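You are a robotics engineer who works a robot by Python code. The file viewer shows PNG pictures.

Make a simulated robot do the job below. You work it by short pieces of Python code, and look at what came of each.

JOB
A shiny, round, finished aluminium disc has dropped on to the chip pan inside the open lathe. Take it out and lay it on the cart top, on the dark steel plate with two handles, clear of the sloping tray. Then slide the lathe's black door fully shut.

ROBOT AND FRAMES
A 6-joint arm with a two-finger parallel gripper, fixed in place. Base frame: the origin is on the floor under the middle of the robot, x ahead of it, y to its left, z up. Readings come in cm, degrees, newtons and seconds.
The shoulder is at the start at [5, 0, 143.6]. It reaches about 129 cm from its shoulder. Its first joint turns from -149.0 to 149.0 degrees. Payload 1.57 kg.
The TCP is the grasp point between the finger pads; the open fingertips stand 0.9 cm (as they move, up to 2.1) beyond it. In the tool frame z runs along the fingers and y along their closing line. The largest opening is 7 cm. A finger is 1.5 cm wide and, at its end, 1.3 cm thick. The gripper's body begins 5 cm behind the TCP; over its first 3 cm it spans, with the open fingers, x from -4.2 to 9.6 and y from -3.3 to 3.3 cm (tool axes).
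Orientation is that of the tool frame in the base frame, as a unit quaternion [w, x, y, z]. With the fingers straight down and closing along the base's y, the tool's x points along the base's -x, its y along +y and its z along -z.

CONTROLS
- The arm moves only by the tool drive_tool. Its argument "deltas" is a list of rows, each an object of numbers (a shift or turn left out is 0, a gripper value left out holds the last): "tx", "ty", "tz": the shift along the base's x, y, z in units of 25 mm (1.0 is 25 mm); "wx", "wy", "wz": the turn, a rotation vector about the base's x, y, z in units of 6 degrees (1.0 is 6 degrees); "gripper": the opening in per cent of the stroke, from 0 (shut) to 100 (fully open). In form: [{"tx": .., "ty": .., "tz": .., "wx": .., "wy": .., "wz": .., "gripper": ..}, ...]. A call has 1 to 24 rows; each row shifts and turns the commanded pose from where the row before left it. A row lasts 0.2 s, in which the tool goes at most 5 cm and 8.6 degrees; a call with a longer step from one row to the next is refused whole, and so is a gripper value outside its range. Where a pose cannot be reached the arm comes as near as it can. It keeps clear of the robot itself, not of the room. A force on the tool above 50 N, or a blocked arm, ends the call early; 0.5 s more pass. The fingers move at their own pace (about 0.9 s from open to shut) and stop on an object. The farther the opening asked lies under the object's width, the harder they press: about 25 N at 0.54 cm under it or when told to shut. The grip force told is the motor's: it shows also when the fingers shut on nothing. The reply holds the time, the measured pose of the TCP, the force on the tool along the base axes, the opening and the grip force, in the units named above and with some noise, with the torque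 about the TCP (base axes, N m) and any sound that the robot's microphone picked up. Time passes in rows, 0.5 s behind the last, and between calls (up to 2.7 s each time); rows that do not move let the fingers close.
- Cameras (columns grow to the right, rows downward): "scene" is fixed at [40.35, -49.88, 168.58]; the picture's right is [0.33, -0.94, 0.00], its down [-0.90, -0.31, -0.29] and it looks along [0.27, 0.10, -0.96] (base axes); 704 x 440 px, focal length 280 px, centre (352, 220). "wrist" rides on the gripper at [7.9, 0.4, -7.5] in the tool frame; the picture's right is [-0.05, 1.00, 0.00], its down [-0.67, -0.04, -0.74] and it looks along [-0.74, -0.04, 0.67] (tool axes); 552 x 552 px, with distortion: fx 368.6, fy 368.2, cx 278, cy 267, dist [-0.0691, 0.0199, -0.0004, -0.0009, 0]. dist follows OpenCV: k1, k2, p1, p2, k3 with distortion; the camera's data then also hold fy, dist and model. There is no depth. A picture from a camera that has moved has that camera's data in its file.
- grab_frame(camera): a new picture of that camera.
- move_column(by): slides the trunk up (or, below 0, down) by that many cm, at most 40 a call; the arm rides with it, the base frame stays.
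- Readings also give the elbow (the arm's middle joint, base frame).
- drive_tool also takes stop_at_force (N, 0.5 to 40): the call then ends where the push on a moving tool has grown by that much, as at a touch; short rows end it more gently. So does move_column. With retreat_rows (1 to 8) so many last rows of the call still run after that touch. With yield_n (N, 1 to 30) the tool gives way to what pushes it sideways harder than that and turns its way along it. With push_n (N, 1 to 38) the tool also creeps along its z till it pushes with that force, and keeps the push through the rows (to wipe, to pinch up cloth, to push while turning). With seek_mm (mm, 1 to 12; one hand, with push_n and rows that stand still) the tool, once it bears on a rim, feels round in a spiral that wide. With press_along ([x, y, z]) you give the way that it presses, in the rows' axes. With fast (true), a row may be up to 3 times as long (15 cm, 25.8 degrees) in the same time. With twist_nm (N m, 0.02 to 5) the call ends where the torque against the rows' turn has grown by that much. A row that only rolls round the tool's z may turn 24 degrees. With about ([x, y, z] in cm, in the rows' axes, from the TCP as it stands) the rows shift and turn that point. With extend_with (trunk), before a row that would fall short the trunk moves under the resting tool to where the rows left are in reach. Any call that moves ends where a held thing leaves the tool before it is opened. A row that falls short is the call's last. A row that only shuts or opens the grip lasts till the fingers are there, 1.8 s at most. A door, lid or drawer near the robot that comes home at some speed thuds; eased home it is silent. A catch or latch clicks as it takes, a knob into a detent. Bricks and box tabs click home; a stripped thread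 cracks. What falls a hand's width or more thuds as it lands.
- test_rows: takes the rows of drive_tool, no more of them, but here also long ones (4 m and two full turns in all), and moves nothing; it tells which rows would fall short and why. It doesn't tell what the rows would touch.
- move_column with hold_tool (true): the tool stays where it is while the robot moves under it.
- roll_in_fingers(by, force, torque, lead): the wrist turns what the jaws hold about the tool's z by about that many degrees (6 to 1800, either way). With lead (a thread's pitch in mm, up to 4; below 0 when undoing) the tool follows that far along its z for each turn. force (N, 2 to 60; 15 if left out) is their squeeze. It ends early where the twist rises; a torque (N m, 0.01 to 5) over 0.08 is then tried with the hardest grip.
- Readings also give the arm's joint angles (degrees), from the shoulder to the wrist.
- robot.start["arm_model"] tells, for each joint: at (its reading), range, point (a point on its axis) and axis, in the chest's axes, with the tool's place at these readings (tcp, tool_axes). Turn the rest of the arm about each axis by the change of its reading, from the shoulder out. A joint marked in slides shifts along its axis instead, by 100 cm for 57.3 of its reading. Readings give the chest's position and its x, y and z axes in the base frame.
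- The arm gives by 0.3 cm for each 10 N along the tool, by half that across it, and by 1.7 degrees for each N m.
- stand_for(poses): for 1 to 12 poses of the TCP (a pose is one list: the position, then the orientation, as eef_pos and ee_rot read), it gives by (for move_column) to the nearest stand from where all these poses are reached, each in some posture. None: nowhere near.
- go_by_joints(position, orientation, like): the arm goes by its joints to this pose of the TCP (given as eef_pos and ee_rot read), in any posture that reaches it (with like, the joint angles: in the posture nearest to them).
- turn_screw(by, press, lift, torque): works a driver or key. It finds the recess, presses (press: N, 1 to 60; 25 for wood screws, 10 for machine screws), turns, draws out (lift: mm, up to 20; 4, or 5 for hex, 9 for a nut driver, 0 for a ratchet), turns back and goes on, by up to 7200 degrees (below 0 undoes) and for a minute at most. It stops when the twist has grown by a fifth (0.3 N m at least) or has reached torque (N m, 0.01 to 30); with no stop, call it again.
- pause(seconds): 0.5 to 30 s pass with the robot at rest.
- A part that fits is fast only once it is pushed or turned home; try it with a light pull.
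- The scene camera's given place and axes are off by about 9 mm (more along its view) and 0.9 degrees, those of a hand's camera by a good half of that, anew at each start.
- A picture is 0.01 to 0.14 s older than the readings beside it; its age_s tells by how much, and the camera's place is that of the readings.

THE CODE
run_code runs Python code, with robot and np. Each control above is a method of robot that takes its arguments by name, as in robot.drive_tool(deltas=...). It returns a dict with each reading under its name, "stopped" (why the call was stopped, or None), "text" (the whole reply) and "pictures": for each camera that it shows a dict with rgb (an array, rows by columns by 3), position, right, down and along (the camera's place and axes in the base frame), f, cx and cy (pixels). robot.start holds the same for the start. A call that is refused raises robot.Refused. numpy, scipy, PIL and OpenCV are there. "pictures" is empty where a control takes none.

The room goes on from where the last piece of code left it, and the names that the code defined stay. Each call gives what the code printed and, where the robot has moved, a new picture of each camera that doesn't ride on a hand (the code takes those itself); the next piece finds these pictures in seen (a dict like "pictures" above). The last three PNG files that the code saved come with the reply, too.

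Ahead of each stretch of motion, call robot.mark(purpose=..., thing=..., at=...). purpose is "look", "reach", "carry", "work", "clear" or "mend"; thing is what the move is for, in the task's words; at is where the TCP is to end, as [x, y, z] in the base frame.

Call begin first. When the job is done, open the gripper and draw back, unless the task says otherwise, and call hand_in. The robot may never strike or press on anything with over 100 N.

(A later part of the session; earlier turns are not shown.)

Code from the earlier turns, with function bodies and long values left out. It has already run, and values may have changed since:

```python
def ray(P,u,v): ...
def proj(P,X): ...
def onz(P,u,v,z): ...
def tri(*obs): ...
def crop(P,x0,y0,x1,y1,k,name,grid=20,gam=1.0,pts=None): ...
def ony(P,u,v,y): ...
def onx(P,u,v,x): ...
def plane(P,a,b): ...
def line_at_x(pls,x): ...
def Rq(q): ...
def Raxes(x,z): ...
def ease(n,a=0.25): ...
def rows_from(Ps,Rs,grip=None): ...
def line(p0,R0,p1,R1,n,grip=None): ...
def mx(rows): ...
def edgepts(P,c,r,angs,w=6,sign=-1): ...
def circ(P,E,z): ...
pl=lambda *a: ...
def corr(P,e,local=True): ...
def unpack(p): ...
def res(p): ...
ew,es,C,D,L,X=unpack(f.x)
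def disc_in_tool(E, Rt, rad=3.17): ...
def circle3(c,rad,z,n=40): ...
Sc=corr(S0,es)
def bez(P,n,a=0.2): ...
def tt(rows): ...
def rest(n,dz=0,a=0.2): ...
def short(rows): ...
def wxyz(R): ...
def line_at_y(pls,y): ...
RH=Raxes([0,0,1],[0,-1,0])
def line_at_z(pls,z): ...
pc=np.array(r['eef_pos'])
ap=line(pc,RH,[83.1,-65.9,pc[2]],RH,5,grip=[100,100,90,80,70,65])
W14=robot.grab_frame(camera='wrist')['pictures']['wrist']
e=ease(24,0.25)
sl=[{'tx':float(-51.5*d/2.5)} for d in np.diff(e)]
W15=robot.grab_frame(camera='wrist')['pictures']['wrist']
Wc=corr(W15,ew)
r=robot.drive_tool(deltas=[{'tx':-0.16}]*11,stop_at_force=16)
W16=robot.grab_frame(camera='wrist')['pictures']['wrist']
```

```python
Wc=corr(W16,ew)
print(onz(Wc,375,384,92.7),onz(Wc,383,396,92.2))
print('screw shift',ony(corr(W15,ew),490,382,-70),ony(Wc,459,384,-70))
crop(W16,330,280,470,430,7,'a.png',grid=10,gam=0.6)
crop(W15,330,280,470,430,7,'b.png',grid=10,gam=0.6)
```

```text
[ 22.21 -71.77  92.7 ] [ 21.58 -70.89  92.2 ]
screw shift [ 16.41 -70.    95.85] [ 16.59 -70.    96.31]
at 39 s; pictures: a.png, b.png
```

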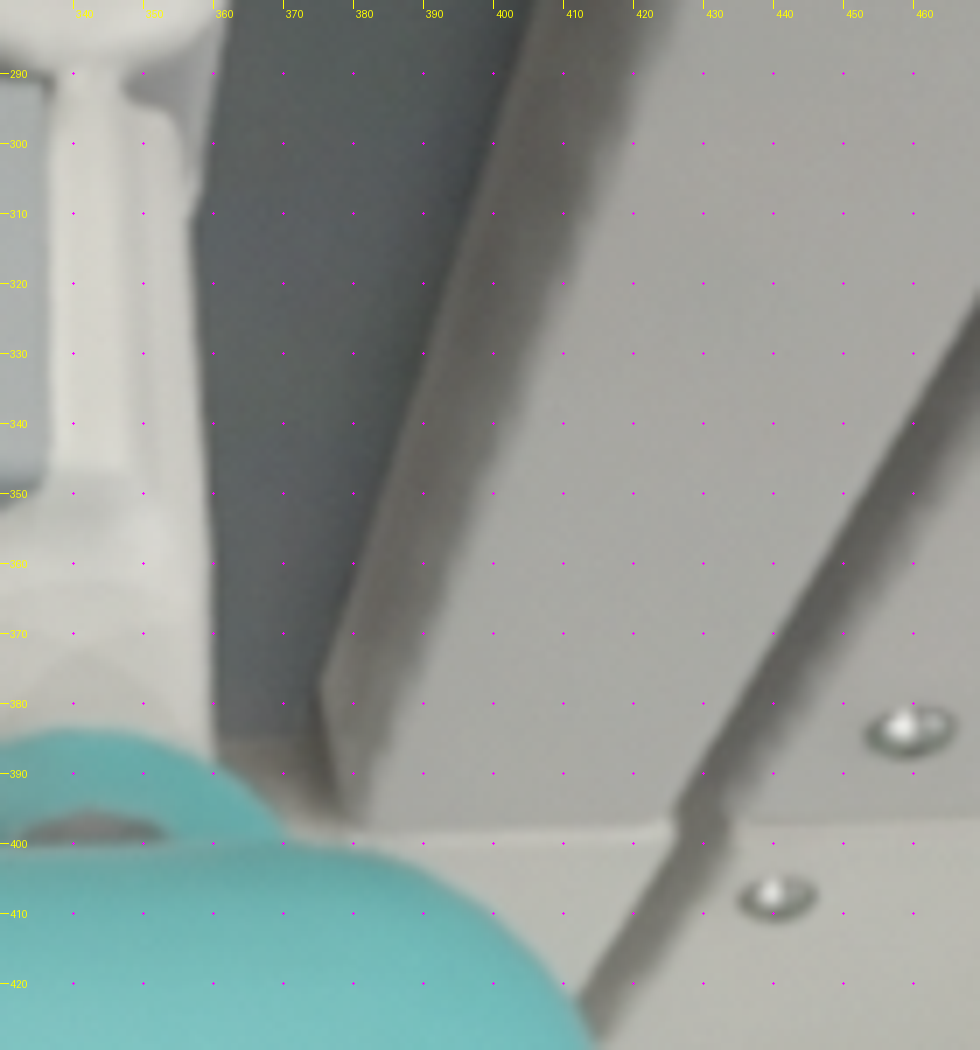

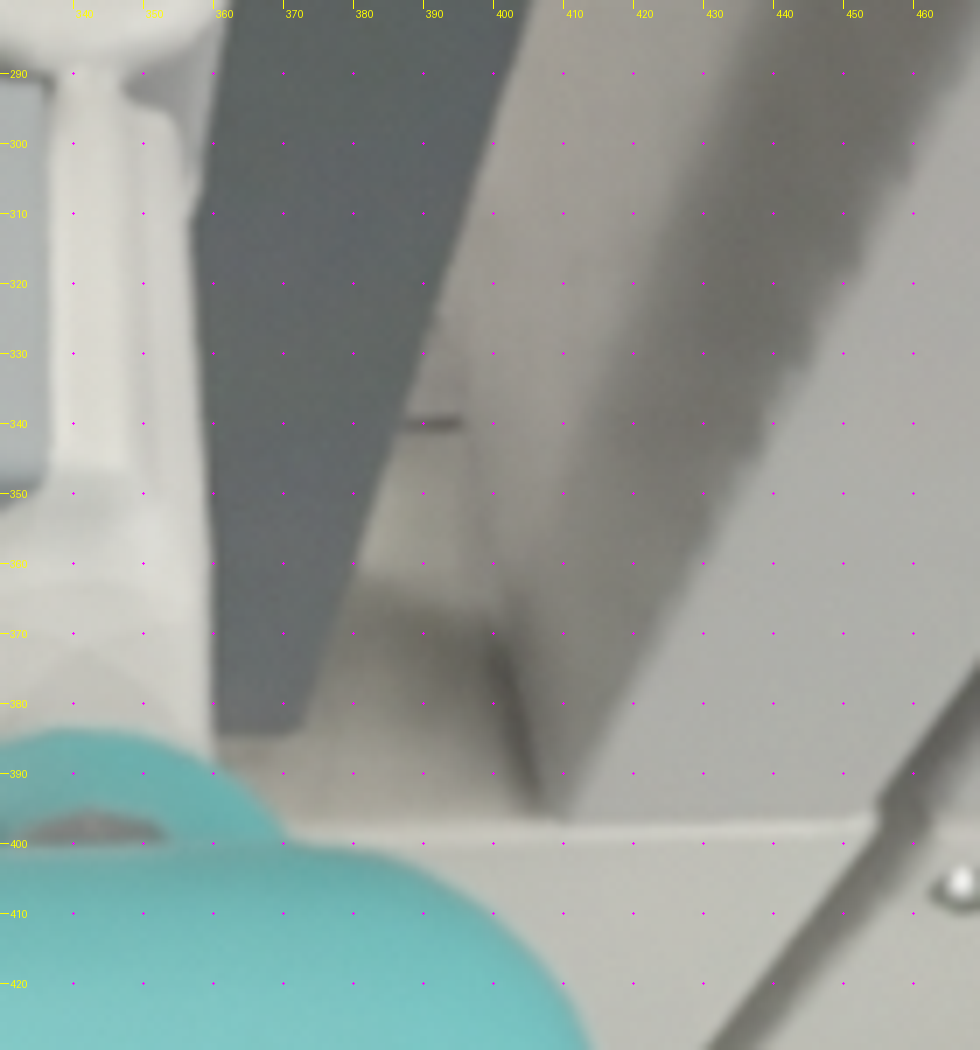

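```python
pc=np.array([29.7,-65.87,115.52])
Q=bez([pc,pc+[0,5,0],pc+[1.5,7,0],pc+[9,9.5,0]],7,0.3)
rows=[{'gripper':55}]+rows_from(Q,[RH]*8,grip=100)
print(Q,np.hypot(Q[:,0]-5,Q[:,1]+18.6),short(rows))
robot.mark(purpose='clear',thing="lathe's black door",at=[float(v) for v in Q[-1]])
r=robot.drive_tool(deltas=rows);print(r['stopped'],r['text'])
W17=robot.grab_frame(camera='wrist')['pictures']['wrist']
crop(W17,0,0,552,552,2,'a.png',grid=50,gam=0.8)
S9=robot.grab_frame(camera='scene')['pictures']['scene']
crop(S9,120,20,360,160,5,'b.png')
```

```text
[[ 29.7  -65.87 115.52]
 [ 29.72 -64.92 115.52]
 [ 30.06 -62.6  115.52]
 [ 31.27 -60.32 115.52]
 [ 33.28 -58.68 115.52]
 [ 35.61 -57.52 115.52]
 [ 37.8  -56.68 115.52]
 [ 38.7  -56.37 115.52]] [53.33 52.5  50.64 49.3  49.05 49.51 50.26 50.62] every row is in reach
None time_s: 43.1
eef_pos: [38.36, -56.46, 115.52]
ee_rot: [-0.5, -0.5, 0.5, -0.499]
wrist_force: [-0.1, 0.1, 0.4]
wrist_torque: [0.0, 0.01, 0.02]
finger_gap: 7.02
gripper_force: 0.1
joint angles: [48.7, 0.0, 0.7, 0.7, -89.9, -41.2, -90.1]
elbow: [31.68, -30.15, 115.59]
joints allow a turn about the tool's z of: [260.0, -80.0]
trunk travel left (down, up): [-65.1, 31.9]
chest position: [0.07, -0.1, 115.62]
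chest axes: [[1.0, 0.0, 0.0], [0.0, 1.0, 0.0], [0.0, 0.0, 1.0]]
at 43 s; pictures: scene, a.png, b.png
```

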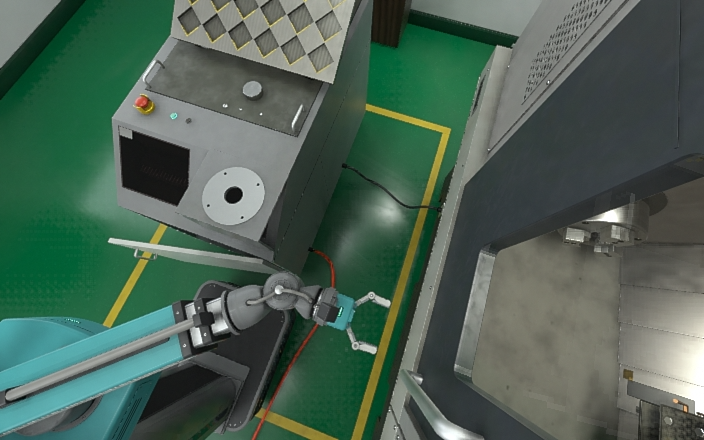

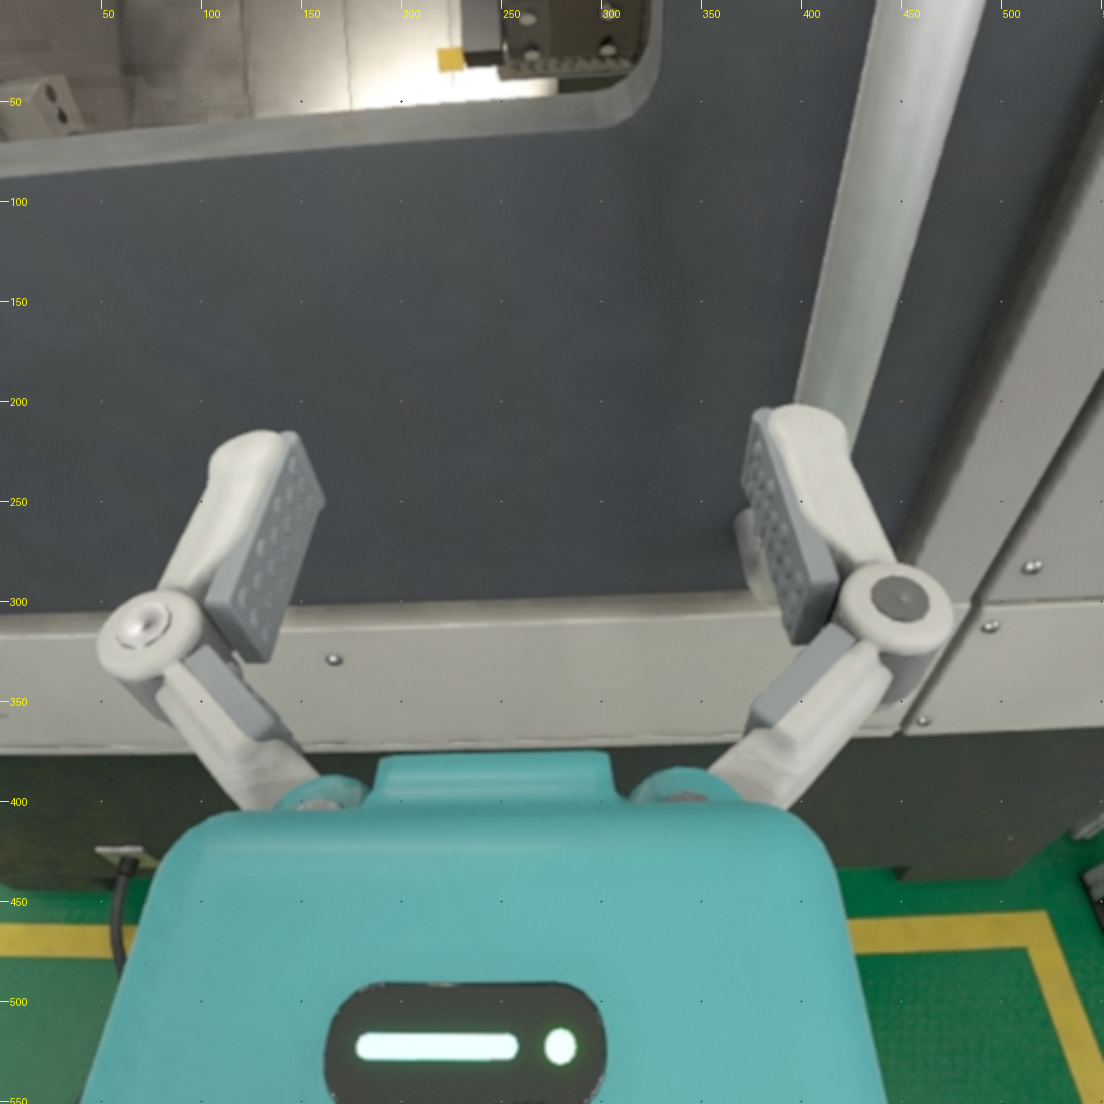

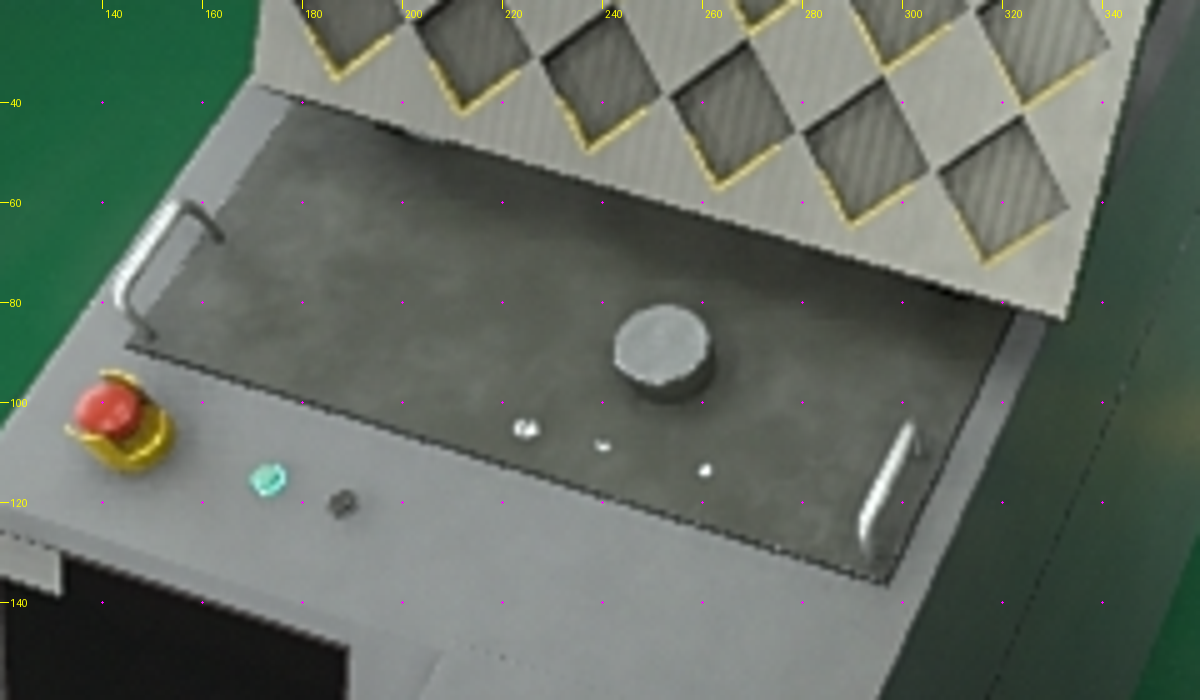

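```python
crop(S9,370,350,500,440,9,'a.png',grid=10,gam=0.7)
print('disc',onz(Sc,252,88.5,90.1))
print('bar now',ony(corr(W17,ew),462,5,-66.2),ony(corr(W17,ew),416,195,-66.2))
```

```text
disc [95.67  5.7  90.1 ]
bar now [ 29.88 -66.2  119.32] [ 29.8  -66.2  109.61]
at 43 s; pictures: a.png
```

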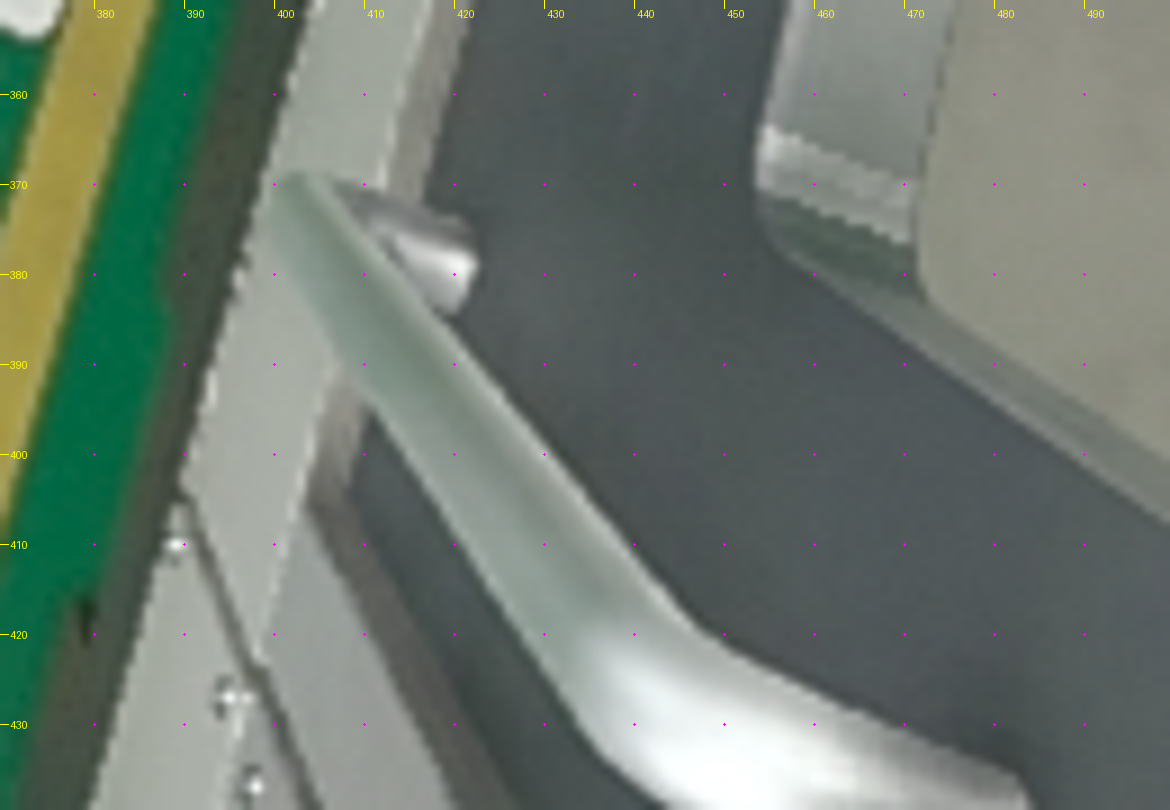

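Request:
hand_in()

```text
Handed in.
```

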